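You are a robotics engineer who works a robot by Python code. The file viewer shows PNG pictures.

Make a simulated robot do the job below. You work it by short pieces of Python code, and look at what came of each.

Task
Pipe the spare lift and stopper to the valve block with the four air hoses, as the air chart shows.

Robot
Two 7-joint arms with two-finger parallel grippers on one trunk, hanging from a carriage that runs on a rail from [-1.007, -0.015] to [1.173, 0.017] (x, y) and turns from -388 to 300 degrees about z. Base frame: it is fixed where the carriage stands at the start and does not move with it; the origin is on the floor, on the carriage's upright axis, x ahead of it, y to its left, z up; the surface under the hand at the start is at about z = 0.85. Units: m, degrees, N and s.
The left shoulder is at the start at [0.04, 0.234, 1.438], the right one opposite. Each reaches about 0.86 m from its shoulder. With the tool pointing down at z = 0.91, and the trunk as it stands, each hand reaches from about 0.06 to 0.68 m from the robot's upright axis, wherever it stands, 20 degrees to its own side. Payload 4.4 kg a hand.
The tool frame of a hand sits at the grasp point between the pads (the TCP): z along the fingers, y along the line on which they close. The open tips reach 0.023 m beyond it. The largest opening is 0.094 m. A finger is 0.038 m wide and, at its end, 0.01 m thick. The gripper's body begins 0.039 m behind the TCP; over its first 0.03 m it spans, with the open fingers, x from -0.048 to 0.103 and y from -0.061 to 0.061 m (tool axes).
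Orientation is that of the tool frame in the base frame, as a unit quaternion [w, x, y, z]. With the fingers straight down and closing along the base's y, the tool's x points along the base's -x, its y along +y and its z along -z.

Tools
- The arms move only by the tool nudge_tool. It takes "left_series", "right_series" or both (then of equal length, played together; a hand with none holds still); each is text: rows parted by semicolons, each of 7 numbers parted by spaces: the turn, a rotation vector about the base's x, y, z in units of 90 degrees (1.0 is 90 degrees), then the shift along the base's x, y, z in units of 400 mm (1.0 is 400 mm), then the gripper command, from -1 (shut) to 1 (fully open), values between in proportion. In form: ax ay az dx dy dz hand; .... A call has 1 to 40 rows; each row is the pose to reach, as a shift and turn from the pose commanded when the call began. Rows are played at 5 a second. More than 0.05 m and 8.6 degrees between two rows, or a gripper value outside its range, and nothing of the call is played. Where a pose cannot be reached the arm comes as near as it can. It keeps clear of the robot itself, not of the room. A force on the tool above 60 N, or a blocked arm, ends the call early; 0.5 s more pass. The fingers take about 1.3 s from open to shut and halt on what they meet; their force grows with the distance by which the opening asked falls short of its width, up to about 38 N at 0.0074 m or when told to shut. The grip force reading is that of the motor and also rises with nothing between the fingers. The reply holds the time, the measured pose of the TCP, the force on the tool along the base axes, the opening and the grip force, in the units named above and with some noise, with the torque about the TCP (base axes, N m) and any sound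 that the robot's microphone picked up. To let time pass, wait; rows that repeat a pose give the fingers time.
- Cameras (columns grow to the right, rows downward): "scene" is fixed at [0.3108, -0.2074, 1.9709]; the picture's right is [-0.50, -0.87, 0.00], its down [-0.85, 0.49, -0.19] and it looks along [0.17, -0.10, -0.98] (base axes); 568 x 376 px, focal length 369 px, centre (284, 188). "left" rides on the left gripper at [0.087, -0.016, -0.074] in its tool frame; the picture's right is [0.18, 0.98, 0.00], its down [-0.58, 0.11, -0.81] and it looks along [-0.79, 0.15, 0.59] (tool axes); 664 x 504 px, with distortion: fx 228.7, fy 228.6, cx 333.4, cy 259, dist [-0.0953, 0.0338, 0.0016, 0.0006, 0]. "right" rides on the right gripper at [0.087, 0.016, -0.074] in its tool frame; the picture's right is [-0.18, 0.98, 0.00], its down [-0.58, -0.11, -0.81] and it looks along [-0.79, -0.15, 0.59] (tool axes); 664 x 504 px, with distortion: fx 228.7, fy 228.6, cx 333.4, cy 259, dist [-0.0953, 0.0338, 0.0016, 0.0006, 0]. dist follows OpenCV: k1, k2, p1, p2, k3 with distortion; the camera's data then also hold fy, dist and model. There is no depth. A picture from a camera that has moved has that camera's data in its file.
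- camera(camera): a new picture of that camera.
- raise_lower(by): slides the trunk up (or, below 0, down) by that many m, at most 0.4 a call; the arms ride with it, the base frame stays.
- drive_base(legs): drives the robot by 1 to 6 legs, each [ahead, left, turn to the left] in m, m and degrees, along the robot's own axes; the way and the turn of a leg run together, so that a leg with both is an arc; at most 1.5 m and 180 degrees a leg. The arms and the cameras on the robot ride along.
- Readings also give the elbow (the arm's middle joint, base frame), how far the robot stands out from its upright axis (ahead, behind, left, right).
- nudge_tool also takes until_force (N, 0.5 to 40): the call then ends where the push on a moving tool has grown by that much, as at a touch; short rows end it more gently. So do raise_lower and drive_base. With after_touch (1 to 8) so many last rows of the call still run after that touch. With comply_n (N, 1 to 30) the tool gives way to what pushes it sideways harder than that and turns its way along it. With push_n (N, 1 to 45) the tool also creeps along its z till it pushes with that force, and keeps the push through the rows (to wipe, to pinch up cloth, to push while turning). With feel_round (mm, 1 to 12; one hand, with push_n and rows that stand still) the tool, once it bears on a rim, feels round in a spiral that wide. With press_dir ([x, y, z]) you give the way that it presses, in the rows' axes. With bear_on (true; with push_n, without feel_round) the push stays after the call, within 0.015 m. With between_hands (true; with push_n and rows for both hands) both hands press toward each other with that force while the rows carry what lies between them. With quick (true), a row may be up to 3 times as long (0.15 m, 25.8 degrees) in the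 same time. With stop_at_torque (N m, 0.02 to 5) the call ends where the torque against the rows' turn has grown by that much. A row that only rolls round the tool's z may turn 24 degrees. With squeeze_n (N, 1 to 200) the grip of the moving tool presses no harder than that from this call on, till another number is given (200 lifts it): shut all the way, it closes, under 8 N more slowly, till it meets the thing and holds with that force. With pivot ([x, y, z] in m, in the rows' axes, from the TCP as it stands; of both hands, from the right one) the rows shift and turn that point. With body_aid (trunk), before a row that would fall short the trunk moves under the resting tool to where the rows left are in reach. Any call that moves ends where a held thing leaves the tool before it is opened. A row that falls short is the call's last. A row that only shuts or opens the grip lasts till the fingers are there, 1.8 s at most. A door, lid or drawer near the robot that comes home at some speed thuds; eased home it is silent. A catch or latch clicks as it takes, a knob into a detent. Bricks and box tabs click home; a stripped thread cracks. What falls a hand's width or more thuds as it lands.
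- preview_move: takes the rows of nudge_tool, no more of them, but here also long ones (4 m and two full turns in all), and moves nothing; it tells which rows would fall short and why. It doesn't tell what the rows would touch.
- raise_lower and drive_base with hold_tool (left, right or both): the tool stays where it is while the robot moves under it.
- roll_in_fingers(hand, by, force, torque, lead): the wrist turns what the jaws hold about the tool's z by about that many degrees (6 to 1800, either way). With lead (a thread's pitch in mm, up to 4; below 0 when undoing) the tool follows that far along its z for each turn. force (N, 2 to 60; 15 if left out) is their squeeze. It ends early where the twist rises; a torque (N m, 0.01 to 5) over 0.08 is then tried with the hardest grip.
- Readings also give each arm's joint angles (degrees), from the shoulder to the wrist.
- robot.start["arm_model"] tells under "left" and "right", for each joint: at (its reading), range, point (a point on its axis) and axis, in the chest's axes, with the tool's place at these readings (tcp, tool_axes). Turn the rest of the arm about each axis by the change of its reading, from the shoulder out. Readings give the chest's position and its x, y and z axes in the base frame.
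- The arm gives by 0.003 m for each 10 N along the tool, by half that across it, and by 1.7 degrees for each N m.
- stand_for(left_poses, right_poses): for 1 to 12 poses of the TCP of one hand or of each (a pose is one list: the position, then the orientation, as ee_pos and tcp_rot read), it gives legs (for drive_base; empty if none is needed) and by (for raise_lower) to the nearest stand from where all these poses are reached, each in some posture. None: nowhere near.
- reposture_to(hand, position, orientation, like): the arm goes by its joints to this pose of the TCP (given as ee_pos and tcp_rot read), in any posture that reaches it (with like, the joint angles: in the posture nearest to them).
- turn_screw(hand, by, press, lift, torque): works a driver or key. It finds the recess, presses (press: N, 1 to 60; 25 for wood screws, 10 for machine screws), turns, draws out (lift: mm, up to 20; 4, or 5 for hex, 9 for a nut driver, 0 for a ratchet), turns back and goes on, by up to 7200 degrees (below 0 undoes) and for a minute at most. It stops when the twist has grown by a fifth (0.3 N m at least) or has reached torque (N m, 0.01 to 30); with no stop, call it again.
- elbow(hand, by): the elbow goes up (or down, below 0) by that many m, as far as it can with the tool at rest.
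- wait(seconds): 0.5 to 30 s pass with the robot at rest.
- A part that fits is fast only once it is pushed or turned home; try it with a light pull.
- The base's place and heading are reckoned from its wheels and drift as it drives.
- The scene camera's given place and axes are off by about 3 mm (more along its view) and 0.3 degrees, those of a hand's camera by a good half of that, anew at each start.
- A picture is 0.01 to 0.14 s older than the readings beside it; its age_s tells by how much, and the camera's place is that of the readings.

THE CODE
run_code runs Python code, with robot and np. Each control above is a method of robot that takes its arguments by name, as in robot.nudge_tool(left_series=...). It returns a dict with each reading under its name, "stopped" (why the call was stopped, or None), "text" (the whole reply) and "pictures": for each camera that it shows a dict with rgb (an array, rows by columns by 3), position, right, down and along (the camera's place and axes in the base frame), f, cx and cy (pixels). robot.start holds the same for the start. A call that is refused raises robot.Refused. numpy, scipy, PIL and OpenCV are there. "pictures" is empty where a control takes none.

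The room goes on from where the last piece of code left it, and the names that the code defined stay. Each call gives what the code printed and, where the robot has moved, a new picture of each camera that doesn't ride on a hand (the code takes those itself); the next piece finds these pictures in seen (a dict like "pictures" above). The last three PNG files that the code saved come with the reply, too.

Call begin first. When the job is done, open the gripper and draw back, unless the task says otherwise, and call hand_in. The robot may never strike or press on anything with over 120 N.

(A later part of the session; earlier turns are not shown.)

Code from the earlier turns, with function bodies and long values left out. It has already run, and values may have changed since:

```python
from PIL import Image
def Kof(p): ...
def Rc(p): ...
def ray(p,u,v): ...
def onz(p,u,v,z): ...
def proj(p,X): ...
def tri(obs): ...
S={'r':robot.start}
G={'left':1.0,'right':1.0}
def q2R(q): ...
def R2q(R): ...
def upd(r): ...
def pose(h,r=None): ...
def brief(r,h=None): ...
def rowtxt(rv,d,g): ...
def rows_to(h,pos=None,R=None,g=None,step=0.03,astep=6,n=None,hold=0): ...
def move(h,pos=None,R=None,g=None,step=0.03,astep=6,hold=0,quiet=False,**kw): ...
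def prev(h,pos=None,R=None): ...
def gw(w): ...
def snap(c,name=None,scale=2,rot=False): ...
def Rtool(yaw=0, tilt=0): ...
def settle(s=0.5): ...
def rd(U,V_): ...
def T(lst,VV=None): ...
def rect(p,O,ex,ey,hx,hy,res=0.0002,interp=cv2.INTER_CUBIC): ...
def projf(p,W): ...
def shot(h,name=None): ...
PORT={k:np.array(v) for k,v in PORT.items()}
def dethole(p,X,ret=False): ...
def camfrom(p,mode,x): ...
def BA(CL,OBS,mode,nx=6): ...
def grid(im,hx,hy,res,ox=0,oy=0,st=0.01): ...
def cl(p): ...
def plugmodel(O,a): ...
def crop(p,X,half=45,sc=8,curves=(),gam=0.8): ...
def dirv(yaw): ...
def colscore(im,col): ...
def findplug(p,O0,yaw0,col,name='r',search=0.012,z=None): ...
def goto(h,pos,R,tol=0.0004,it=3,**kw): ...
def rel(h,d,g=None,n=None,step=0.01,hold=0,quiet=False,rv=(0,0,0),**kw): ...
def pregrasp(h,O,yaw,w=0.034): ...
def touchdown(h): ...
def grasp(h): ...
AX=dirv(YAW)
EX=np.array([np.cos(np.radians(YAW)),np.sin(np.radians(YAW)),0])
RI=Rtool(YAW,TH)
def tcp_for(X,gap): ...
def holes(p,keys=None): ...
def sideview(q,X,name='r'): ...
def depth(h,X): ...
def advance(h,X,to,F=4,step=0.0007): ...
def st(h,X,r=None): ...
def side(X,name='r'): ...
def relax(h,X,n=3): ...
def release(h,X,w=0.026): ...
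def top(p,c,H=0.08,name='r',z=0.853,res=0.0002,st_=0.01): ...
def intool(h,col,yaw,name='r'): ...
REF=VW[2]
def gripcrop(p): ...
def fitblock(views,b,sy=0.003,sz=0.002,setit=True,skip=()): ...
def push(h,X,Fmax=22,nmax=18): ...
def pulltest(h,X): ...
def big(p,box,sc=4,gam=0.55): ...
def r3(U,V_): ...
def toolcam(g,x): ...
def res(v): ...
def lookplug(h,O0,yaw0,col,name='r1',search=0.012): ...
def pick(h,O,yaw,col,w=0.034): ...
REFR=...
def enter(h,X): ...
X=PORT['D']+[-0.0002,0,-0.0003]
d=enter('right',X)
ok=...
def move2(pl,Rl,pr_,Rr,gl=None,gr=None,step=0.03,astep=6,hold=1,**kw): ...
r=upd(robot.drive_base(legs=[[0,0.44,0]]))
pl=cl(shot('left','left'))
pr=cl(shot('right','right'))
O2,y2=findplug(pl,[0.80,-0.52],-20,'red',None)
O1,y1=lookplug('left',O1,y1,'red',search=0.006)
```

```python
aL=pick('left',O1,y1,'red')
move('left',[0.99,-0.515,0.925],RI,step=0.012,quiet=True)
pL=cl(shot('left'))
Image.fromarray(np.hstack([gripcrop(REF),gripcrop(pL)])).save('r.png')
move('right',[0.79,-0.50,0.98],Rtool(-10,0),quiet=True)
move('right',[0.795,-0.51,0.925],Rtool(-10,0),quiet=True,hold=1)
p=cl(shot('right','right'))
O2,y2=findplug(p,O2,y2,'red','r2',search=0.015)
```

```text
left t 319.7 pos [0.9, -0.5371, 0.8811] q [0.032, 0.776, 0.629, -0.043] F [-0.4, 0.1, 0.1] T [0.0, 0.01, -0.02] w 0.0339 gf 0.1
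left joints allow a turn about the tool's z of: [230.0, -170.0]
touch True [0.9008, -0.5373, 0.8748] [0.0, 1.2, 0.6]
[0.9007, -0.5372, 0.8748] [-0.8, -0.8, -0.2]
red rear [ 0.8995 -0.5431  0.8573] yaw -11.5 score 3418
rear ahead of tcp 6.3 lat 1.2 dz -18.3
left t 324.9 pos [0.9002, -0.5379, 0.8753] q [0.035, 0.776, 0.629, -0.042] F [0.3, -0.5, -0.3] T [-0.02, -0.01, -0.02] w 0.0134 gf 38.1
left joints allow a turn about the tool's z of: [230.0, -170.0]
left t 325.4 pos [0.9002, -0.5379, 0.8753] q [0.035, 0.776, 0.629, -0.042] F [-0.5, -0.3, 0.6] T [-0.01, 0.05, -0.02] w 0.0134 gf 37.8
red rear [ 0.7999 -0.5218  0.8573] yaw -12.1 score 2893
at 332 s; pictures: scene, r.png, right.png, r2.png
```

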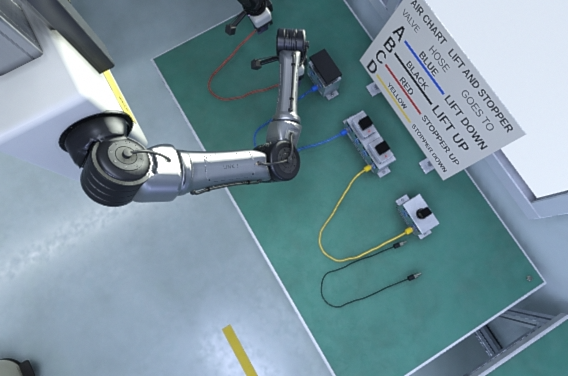

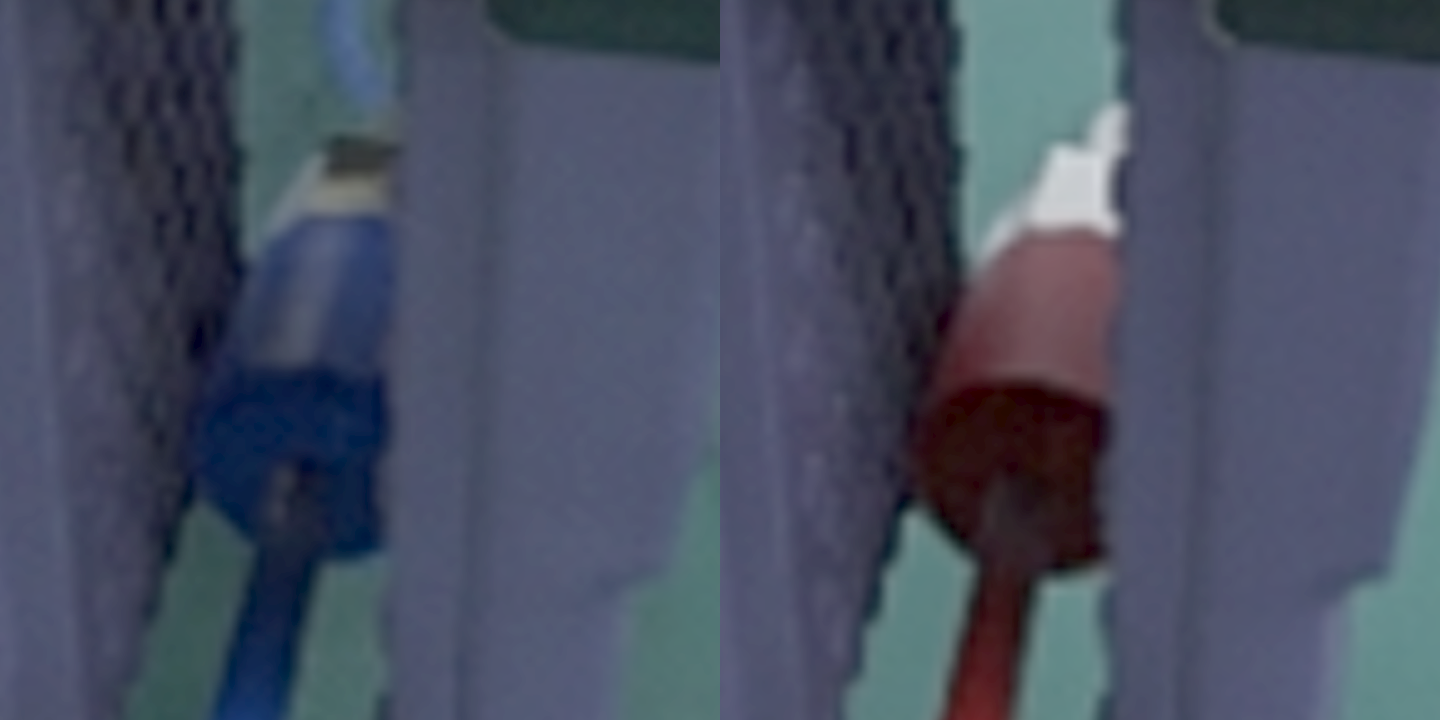

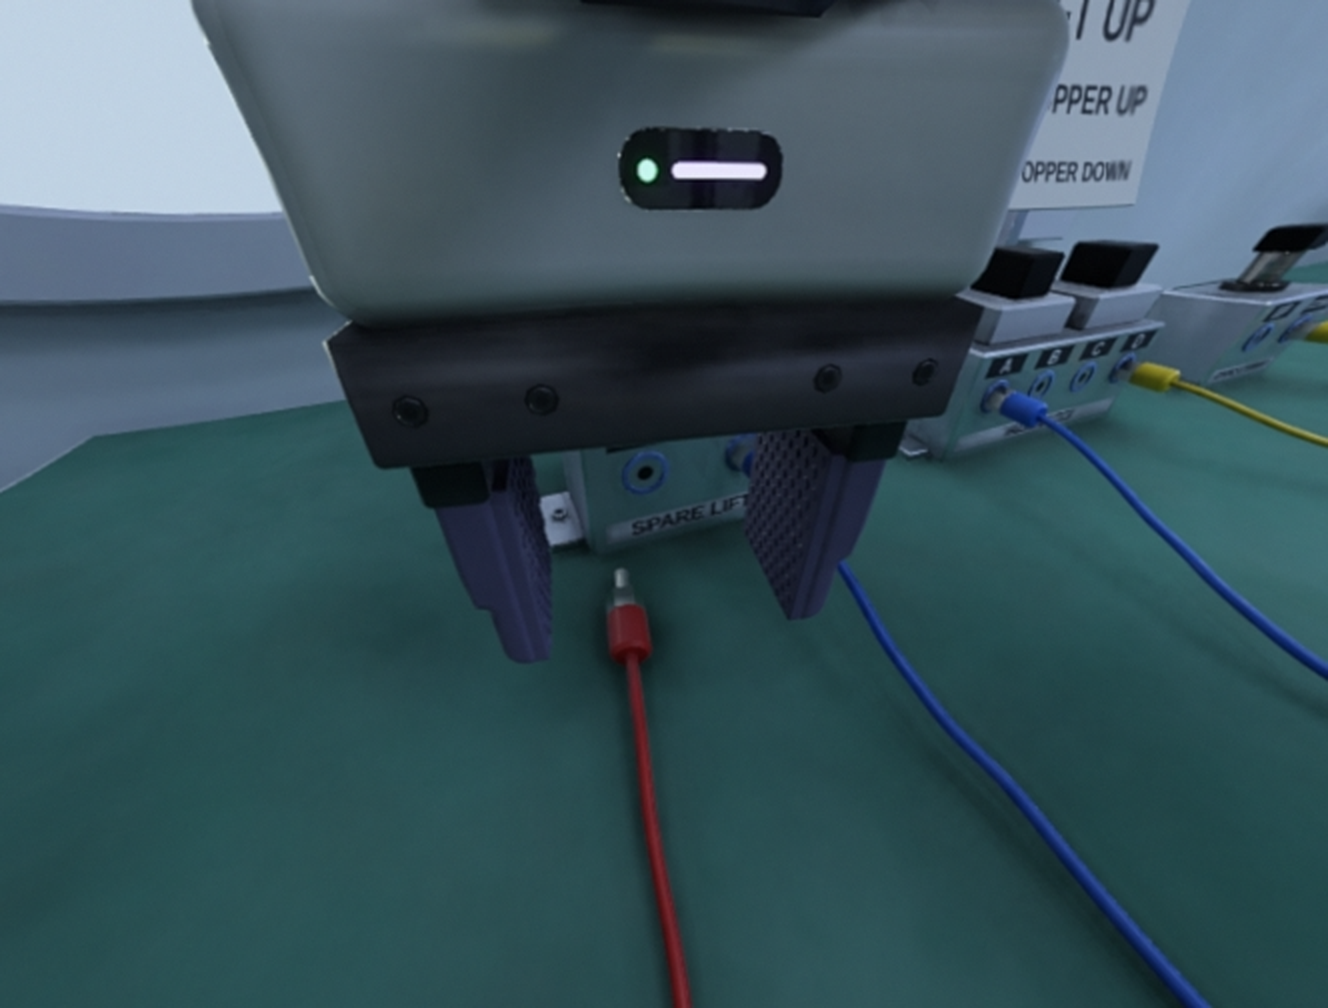

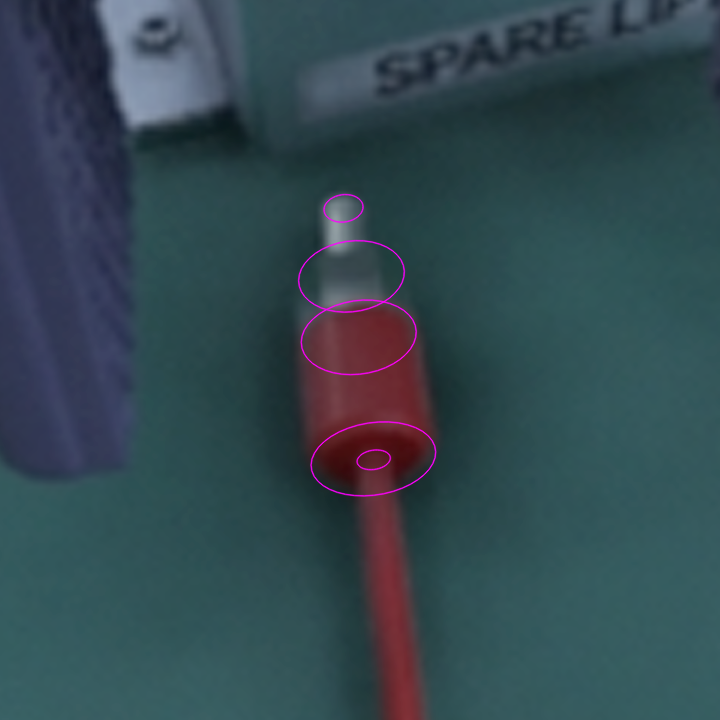

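```python
aR=pick('right',O2,y2,'red')
pR=cl(shot('right'))
Image.fromarray(np.hstack([gripcrop(REFR),gripcrop(pR)])).save('r.png')
move2([0.975,-0.47,1.0],RI,[0.76,-0.47,1.0],RI,step=0.015)
r=upd(robot.raise_lower(by=0.17));brief(r)
p=shot('right','right')
```

```text
right t 334.6 pos [0.8006, -0.5164, 0.8797] q [0.032, 0.777, 0.627, -0.037] F [0.9, -0.1, 0.9] T [0.0, -0.02, 0.03] w 0.0341 gf 0.1
right joints allow a turn about the tool's z of: [140.0, -260.0]
touch True [0.8018, -0.5169, 0.8748] [0.5, 0.7, -0.1]
[0.8017, -0.5169, 0.8748] [0.9, -0.3, 0.7]
red rear [ 0.8013 -0.5214  0.8573] yaw -11.4 score 2960
rear ahead of tcp 4.5 lat 0.5 dz -17.5
right t 339.8 pos [0.8016, -0.5169, 0.8748] q [0.032, 0.777, 0.627, -0.037] F [-0.1, -0.8, 0.3] T [-0.01, 0.02, 0.05] w 0.014 gf 37.6
right joints allow a turn about the tool's z of: [140.0, -260.0]
right t 340.3 pos [0.8017, -0.5169, 0.8748] q [0.032, 0.777, 0.627, -0.037] F [0.0, 0.3, 0.0] T [0.03, 0.01, 0.01] w 0.014 gf 37.4
left t 343.9 pos [0.9757, -0.4682, 0.9993] q [0.038, 0.702, 0.71, -0.036] F [0.5, -0.5, 0.0] T [-0.03, 0.0, 0.0] w 0.0133 gf 37.9
right t 343.9 pos [0.7605, -0.4699, 1.0008] q [0.04, 0.701, 0.711, -0.035] F [0.4, 0.2, 0.2] T [0.01, 0.03, 0.02] w 0.014 gf 37.6
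left joints allow a turn about the tool's z of: [250.0, -120.0] | right joints allow a turn about the tool's z of: [120.0, -250.0]
left t 346.6 pos [0.9754, -0.4702, 1.1699] q [0.038, 0.702, 0.71, -0.036] F [0.4, -0.4, 0.3] T [0.0, 0.02, -0.04] w 0.0133 gf 37.9
right t 346.6 pos [0.7595, -0.4705, 1.1709] q [0.04, 0.701, 0.711, -0.035] F [0.7, -0.1, -0.6] T [-0.01, 0.0, 0.04] w 0.014 gf 38.4
at 347 s; pictures: scene, r1.png, r.png, right.png
```

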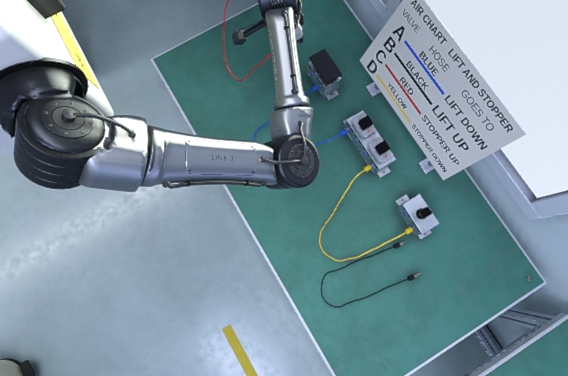

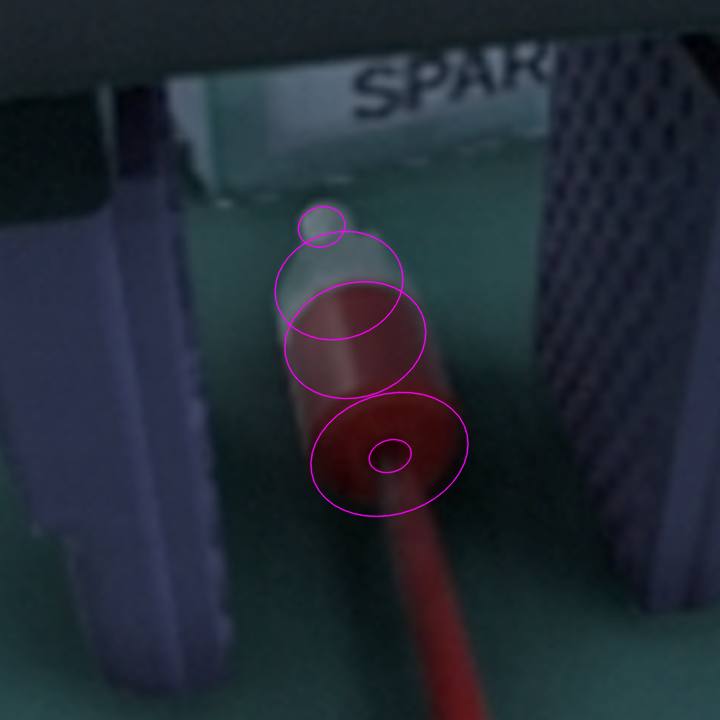

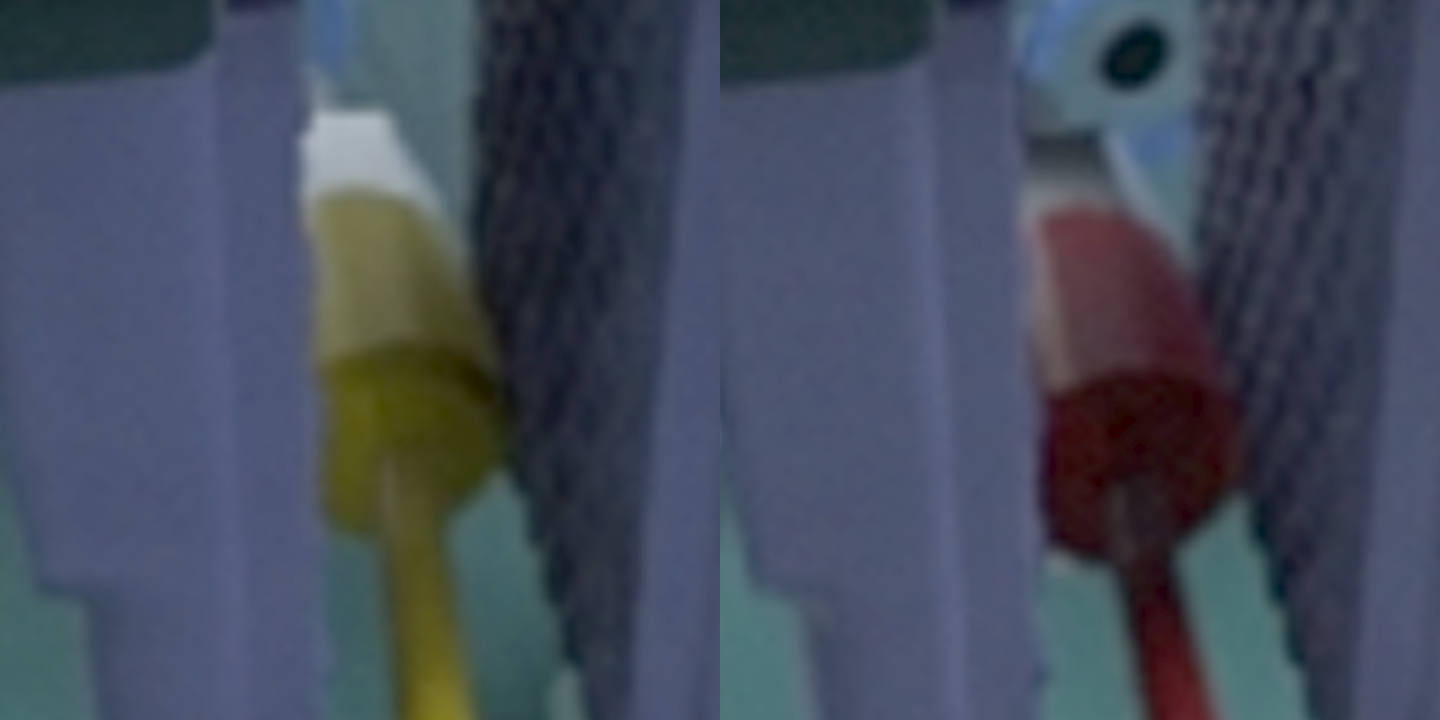

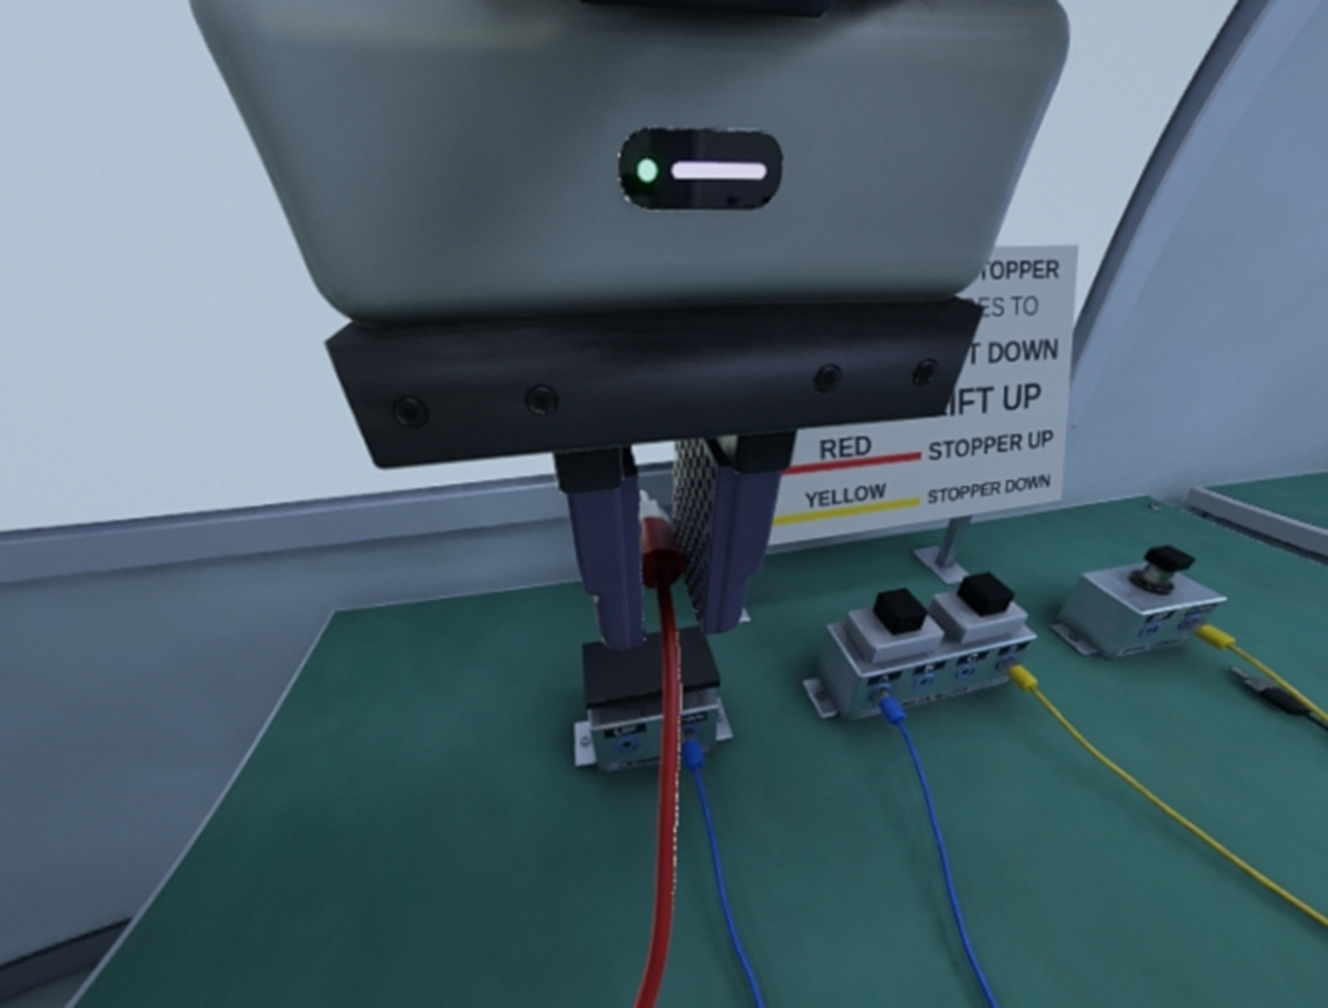

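```python
r=upd(robot.drive_base(legs=[[0,-0.47,0]]));brief(r);print(r['robot x, y, heading'])
move2([0.47,-0.35,1.13],RI,[0.255,-0.35,1.13],RI,step=0.015)
r=upd(robot.raise_lower(by=-0.08))
move2([0.47,-0.42,1.04],RI,[0.255,-0.42,1.04],RI,step=0.012)
r=upd(robot.raise_lower(by=-0.09))
move2([0.47,-0.50,0.93],RI,[0.255,-0.50,0.93],RI,step=0.012)
pl=cl(shot('left','left'));pr=cl(shot('right','right'))
holes(pl);holes(pr);print(S['r']['chest position'],S['r']['chest axes'])
```

```text
left t 350.3 pos [0.5127, -0.4763, 1.1699] q [0.038, 0.701, 0.711, -0.036] F [0.2, -0.5, 0.2] T [0.01, -0.01, 0.02] w 0.0133 gf 38.3
right t 350.3 pos [0.2959, -0.4781, 1.1714] q [0.039, 0.7, 0.712, -0.036] F [0.1, -0.5, 0.0] T [0.02, -0.02, 0.01] w 0.014 gf 38.0
[0.3696, 0.0042, -89.5]
left t 352.9 pos [0.4693, -0.3505, 1.1292] q [0.039, 0.701, 0.711, -0.035] F [0.7, 0.2, -1.1] T [-0.03, -0.01, 0.02] w 0.0133 gf 38.1
right t 352.9 pos [0.256, -0.3487, 1.1292] q [0.04, 0.7, 0.712, -0.035] F [0.7, 0.5, 0.5] T [0.04, 0.0, 0.01] w 0.014 gf 37.6
left joints allow a turn about the tool's z of: [290.0, -110.0] | right joints allow a turn about the tool's z of: [110.0, -290.0]
left t 356.3 pos [0.4695, -0.4194, 1.0385] q [0.038, 0.701, 0.711, -0.036] F [0.4, 0.5, -0.1] T [0.01, 0.0, -0.04] w 0.0133 gf 38.0
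right t 356.3 pos [0.2553, -0.419, 1.0397] q [0.035, 0.703, 0.71, -0.037] F [0.2, 0.3, -0.4] T [-0.02, -0.01, -0.01] w 0.014 gf 37.7
left joints allow a turn about the tool's z of: [280.0, -130.0] | right joints allow a turn about the tool's z of: [130.0, -270.0]
left t 359.9 pos [0.4719, -0.4985, 0.9291] q [0.038, 0.701, 0.711, -0.036] F [0.3, 0.8, -0.1] T [0.0, 0.0, 0.02] w 0.0133 gf 38.2
right t 359.9 pos [0.257, -0.4991, 0.9287] q [0.039, 0.699, 0.713, -0.038] F [-0.3, -0.2, -0.6] T [-0.01, 0.02, -0.01] w 0.014 gf 38.1
left joints allow a turn about the tool's z of: [250.0, -160.0] | right joints allow a turn about the tool's z of: [160.0, -250.0]
   LU at [ 0.7804 -0.5796  0.8926] off [ 4.9  0.  -0.4] dia 6.7
   SU at [ 0.2564 -0.5886  0.8932] off [ 1.8  0.  -0.1] dia 6.8
   C at [ 0.4706 -0.5852  0.8927] off [ 2.  0. -1.] dia 6.8
[0.3711, 0.0056, 1.3175] [[0.0038, -1.0, 0.0], [1.0, 0.0038, 0.0], [0.0, 0.0, 1.0]]
at 361 s; pictures: scene, left.png, right.png
```

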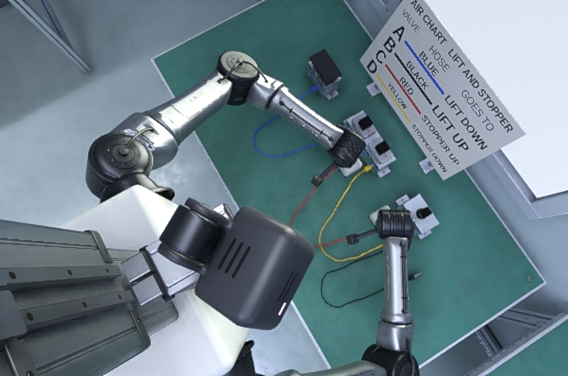

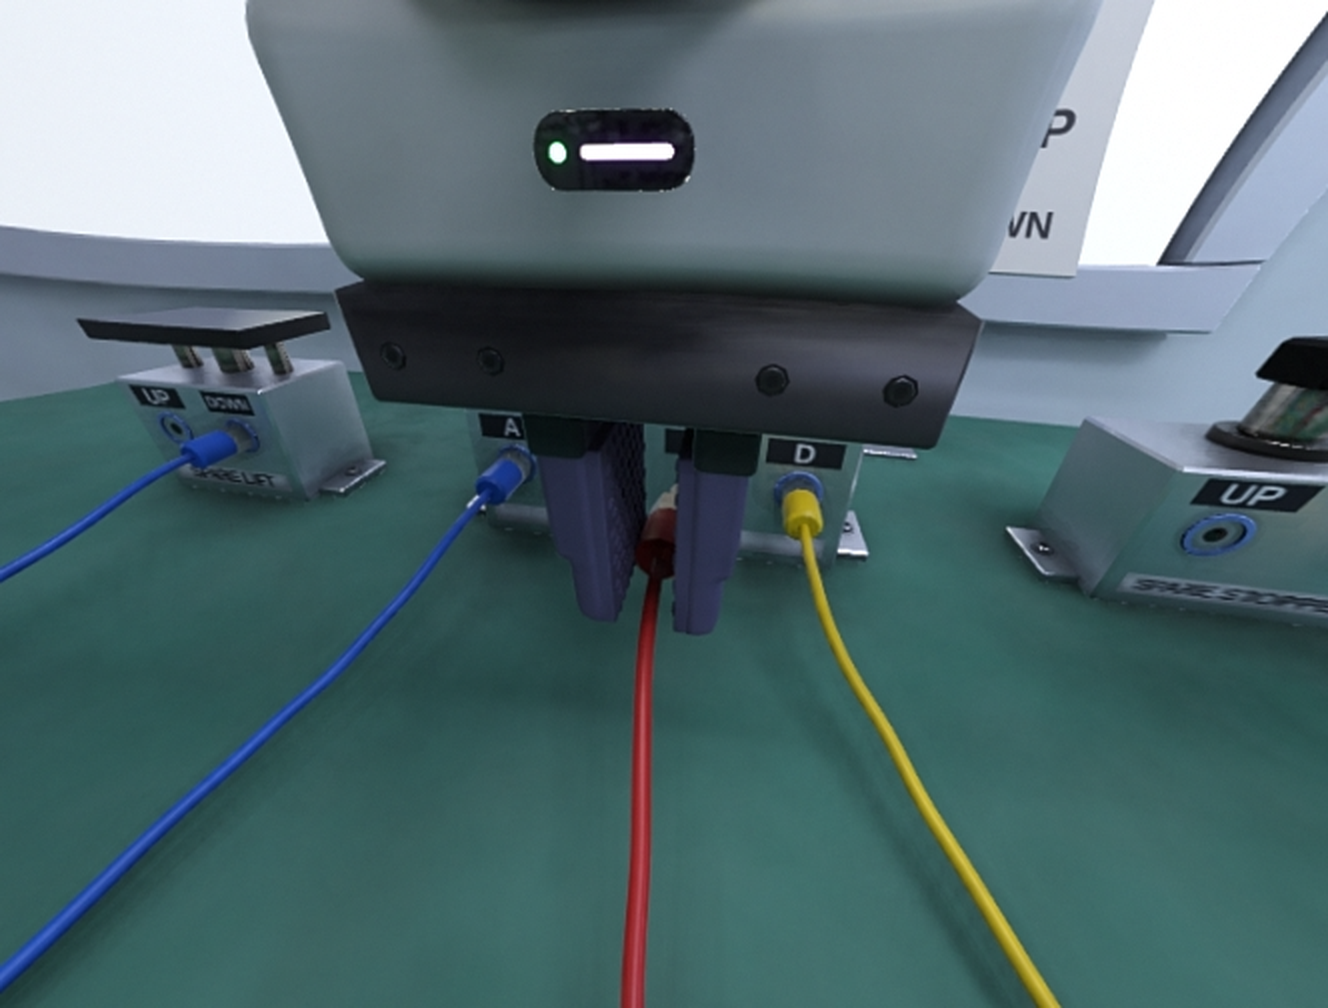

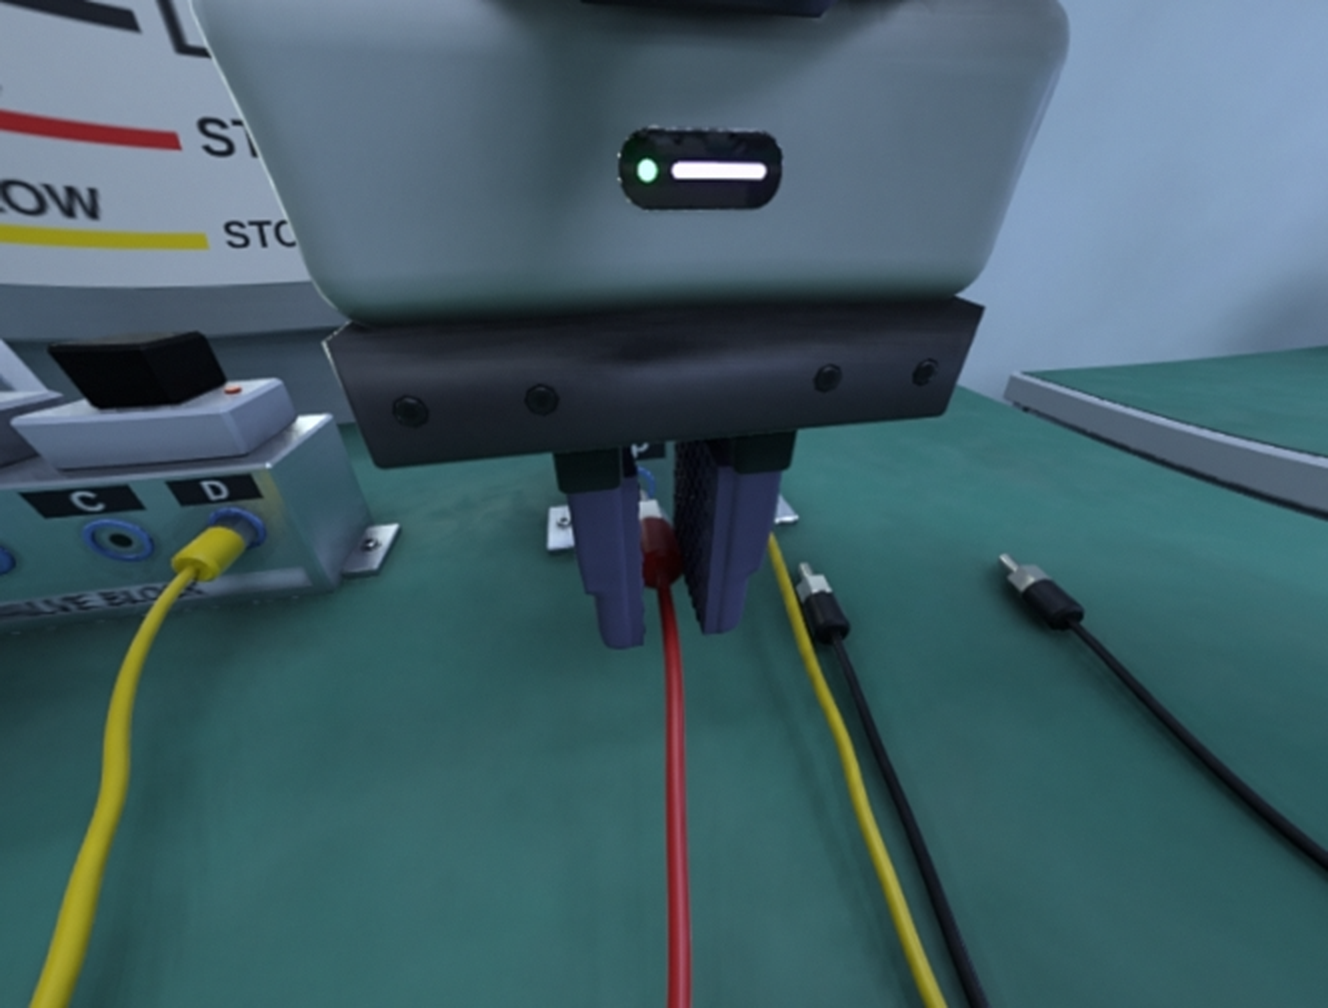

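```python
for k in PORT: PORT[k]=PORT[k]+[0.0018,0,0]
TIPD=0.0465;HZ=0.0174
goto('left',[0.552,-0.515,0.935],RI,step=0.015,it=1)
p1=cl(shot('left','v1'));holes(p1,'BC');fitblock([p1],'V',setit=False,skip='AD')
goto('left',[0.511,-0.525,0.915],RI,step=0.012,it=1)
p2=cl(shot('left','v2'));holes(p2,'C');fitblock([p1,p2],'V',skip='AD')
Image.fromarray(np.hstack([gripcrop(pL),gripcrop(p2)])).save('r.png')
```

```text
B at [ 0.5144 -0.5846  0.8931] off [-0.   0.  -0.6] dia 6.8
   C at [ 0.4703 -0.5852  0.8932] off [-0.   0.  -0.5] dia 6.8
V ['B', 'C'] shift [ 0.   0.2 -0.4] A [ 0.5585 -0.5837  0.8933] res px [ 0.01  0.06 -0.01 -0.05]
   C at [ 0.47   -0.5852  0.8919] off [-0.3  0.  -1.8] dia 6.7
V ['B', 'C', 'C'] shift [-0.4 -0.9 -1.6] A [ 0.5581 -0.5848  0.8921] res px [-0.21 -0.41  0.22 -0.48 -0.01  0.82]
at 365 s; pictures: scene, v1.png, v2.png, r.png
```

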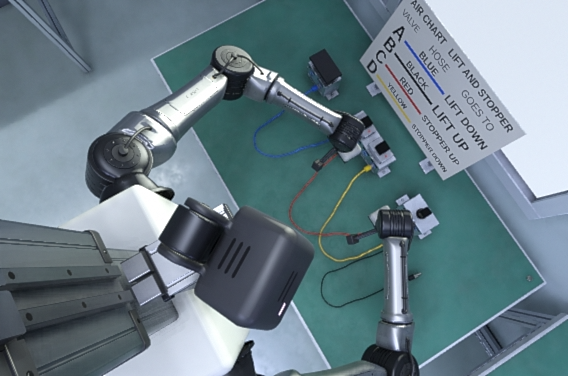

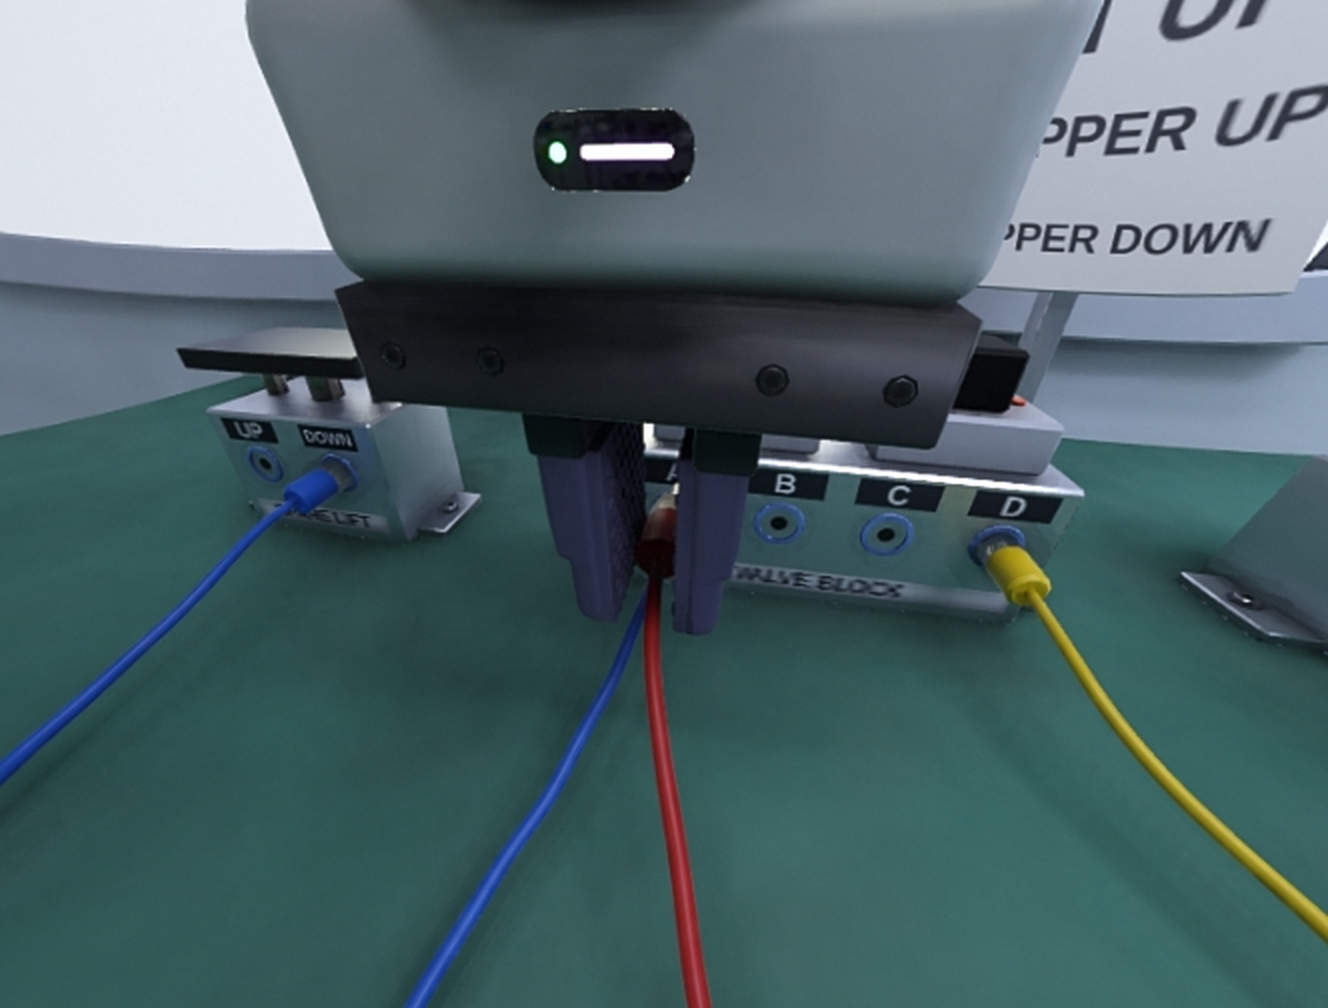

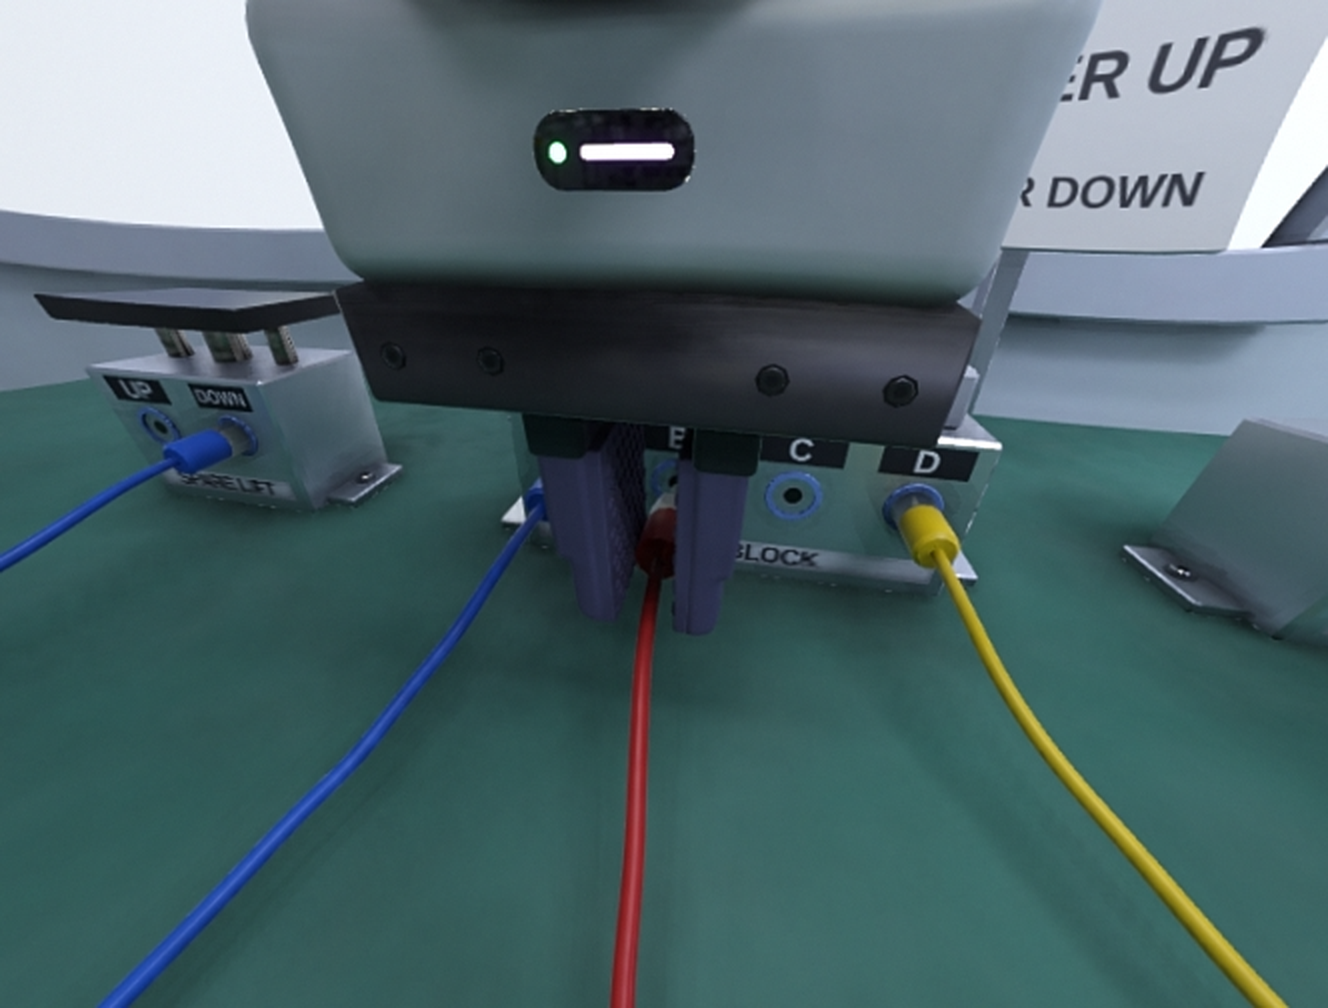

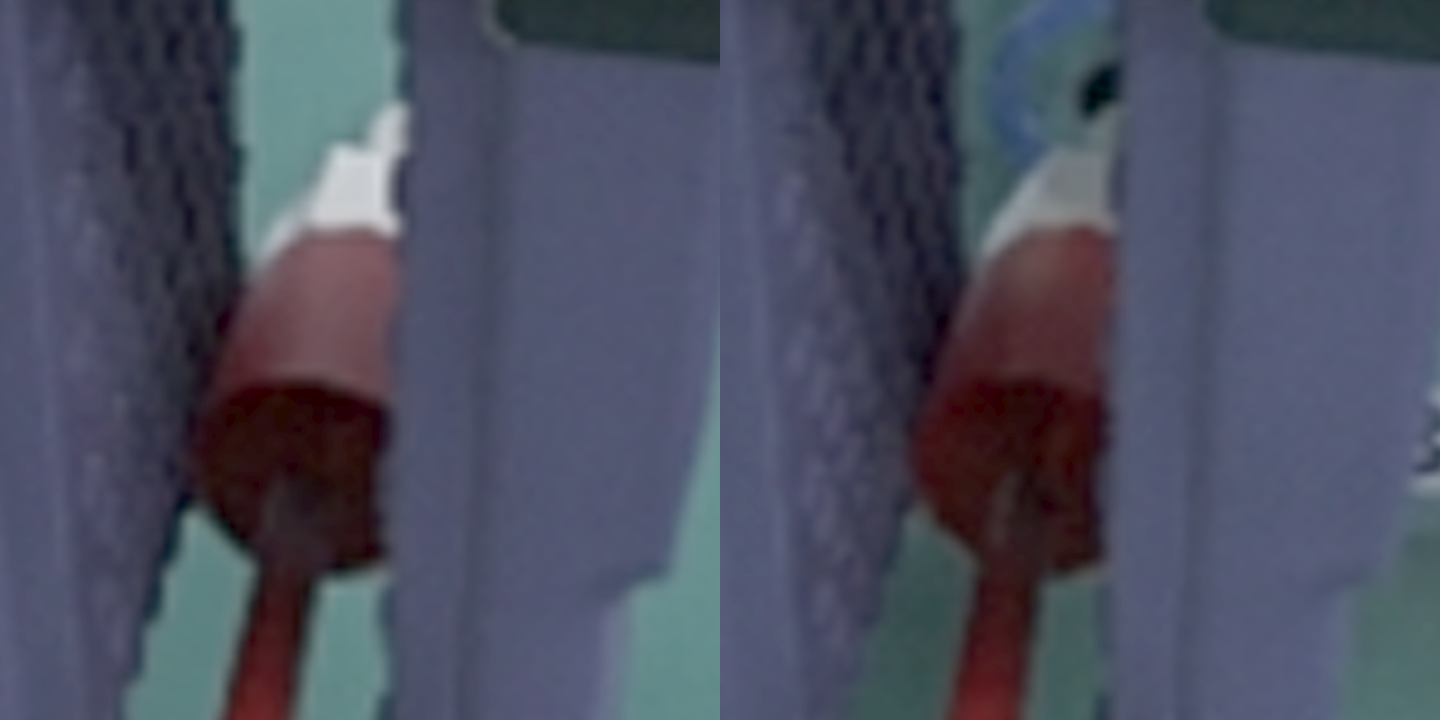

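```python
X=np.array([0.4700,-0.5855,0.8926])
goto('left',tcp_for(X,0.007),RI,step=0.01)
d=enter('left',X);ok=False
if d>2.8:
    ok=push('left',X)
    if ok: ok=pulltest('left',X)
if ok:
    relax('left',X);release('left',X,0.024)
p=cl(shot('left','left'))
```

```text
lat,depth,z [ 0.2 -3.  -0.8] F [-0.5, -0.2, -1.2] T [0.01, 0.01, 0.01] w 0.0133 None []
lat,depth,z [ 0.2 -1.9  1.4] F [-0.4, -0.7, -0.3] T [0.0, 0.01, -0.01] w 0.0133 None []
lat,depth,z [-0.2  0.6 -0.1] F [0.2, 1.6, 1.2] T [-0.01, 0.05, -0.03] w 0.0133 stopped in row 7 (left hand): the force on the tool changed by as much []
lat,depth,z [-0.2  0.6 -0.1] F [-1.9, 1.1, 1.5] T [-0.04, 0.04, -0.06] w 0.0133 []
at 373 s; pictures: scene, left.png
```

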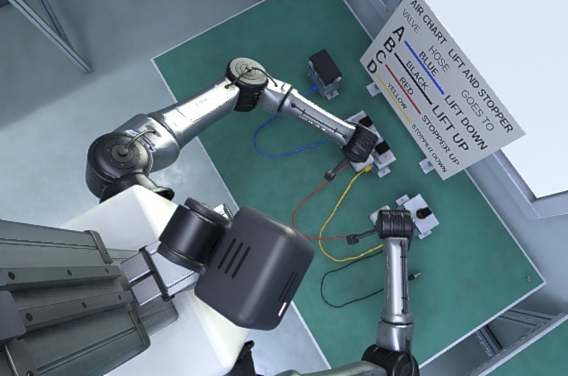

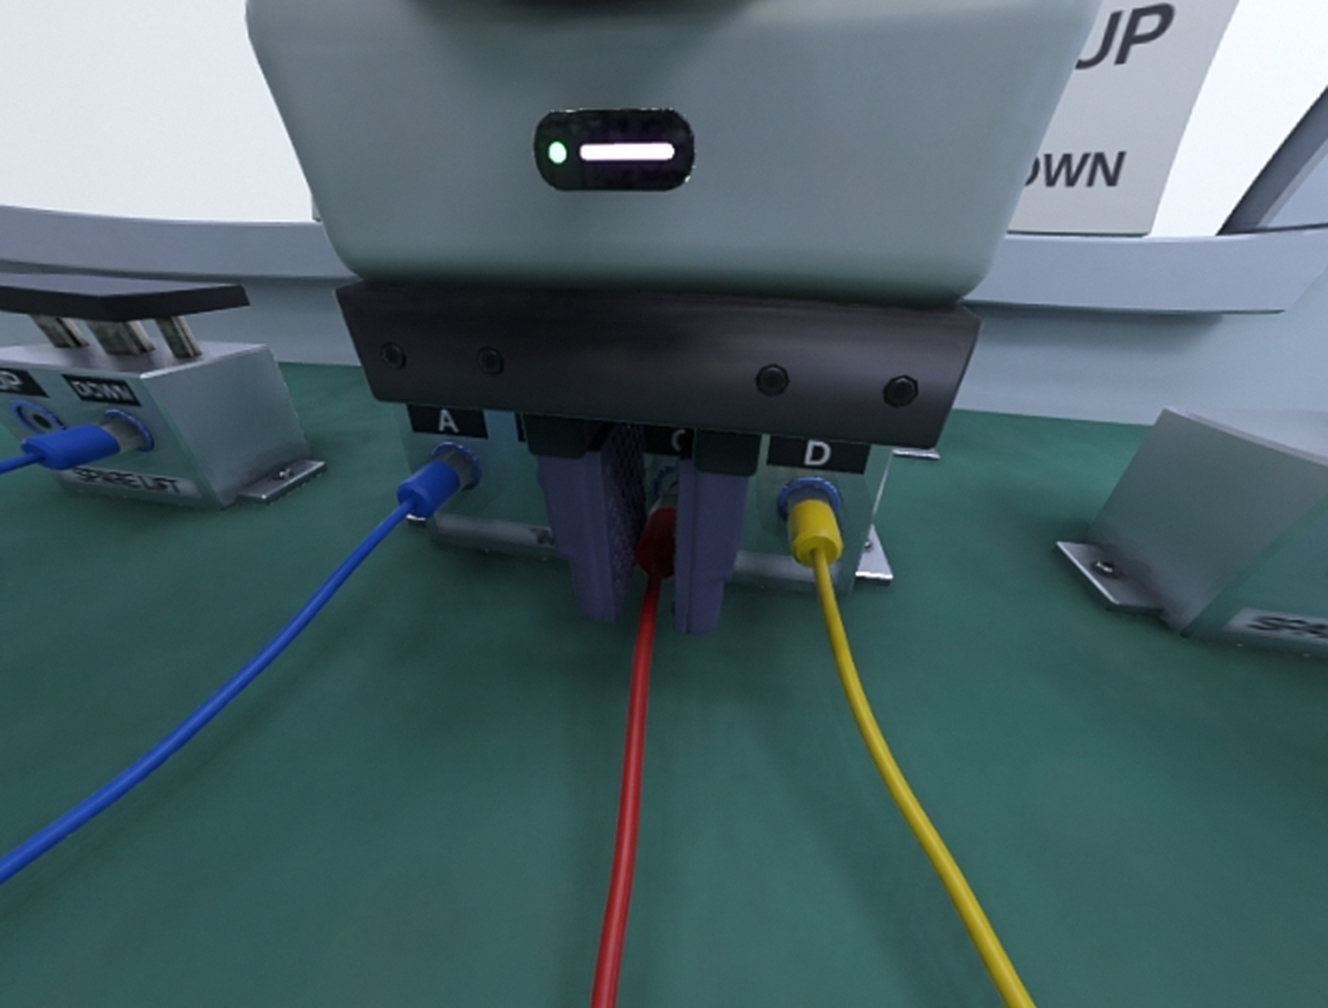

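```python
r=settle(1.0);st('left',X)
rel('left',-EX*0.0007+[0,0,0.0007],hold=2,quiet=True);st('left',X)
r=rel('left',AX*0.006,step=0.0006,until_force=4,quiet=True);st('left',X)
r=settle(1.0);st('left',X)
p=cl(shot('left'));Image.fromarray(gripcrop(p)).save('r.png')
```

```text
lat,depth,z [-0.   0.5 -0.1] F [-1.5, 2.0, 1.5] T [0.0, 0.0, -0.11] w 0.0133 []
lat,depth,z [-0.   0.4  0. ] F [-0.7, 1.1, 0.3] T [0.0, 0.0, -0.04] w 0.0133 []
lat,depth,z [-0.3  0.6 -0.1] F [-0.5, 0.3, 0.0] T [-0.01, 0.03, 0.03] w 0.0133 ["stopped in row 5 (left hand): the force on the tool changed by as much as was asked; the commanded pose now lies on the row's line, as far along as the tool got"]
lat,depth,z [-0.4  0.6 -0.1] F [-0.6, -0.7, 0.1] T [0.0, -0.01, 0.01] w 0.0133 []
at 377 s; pictures: scene, r.png
```

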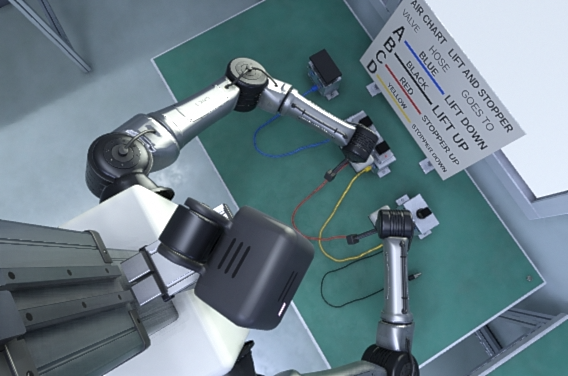

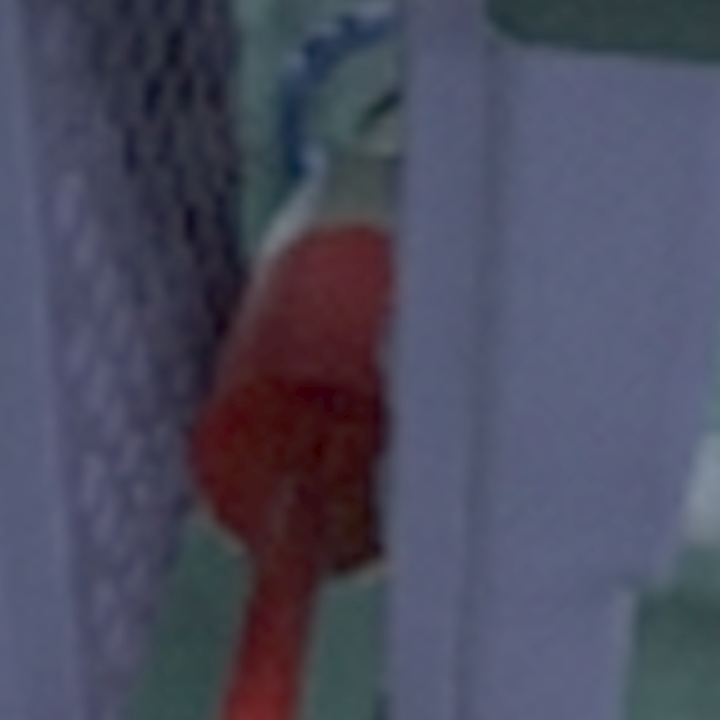

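```python
rel('left',-AX*0.003,n=3,hold=1,quiet=True);st('left',X)
X2=X+[-0.0003,0,0.0009]
advance('left',X2,-0.0015)
r=advance('left',X2,0.007)
r=settle(1.0);st('left',X)
p=cl(shot('left'));Image.fromarray(gripcrop(p)).save('r.png')
```

```text
lat,depth,z [-0.6 -2.1  0.4] F [-0.2, -0.5, -0.3] T [-0.01, 0.02, -0.01] w 0.0133 []
lat,depth,z [ 0.  -1.8 -0.4] F [1.1, 0.0, 0.2] T [-0.01, 0.02, 0.0] w 0.0133 None []
lat,depth,z [-0.7  3.8 -0.3] F [-1.4, 1.5, -0.4] T [0.0, 0.02, -0.05] w 0.0133 stopped in row 10 (left hand): the force on the tool changed by as muc []
lat,depth,z [-1.   3.8  0.6] F [-1.6, 1.6, -0.3] T [-0.01, 0.02, -0.08] w 0.0133 []
at 383 s; pictures: scene, r.png
```

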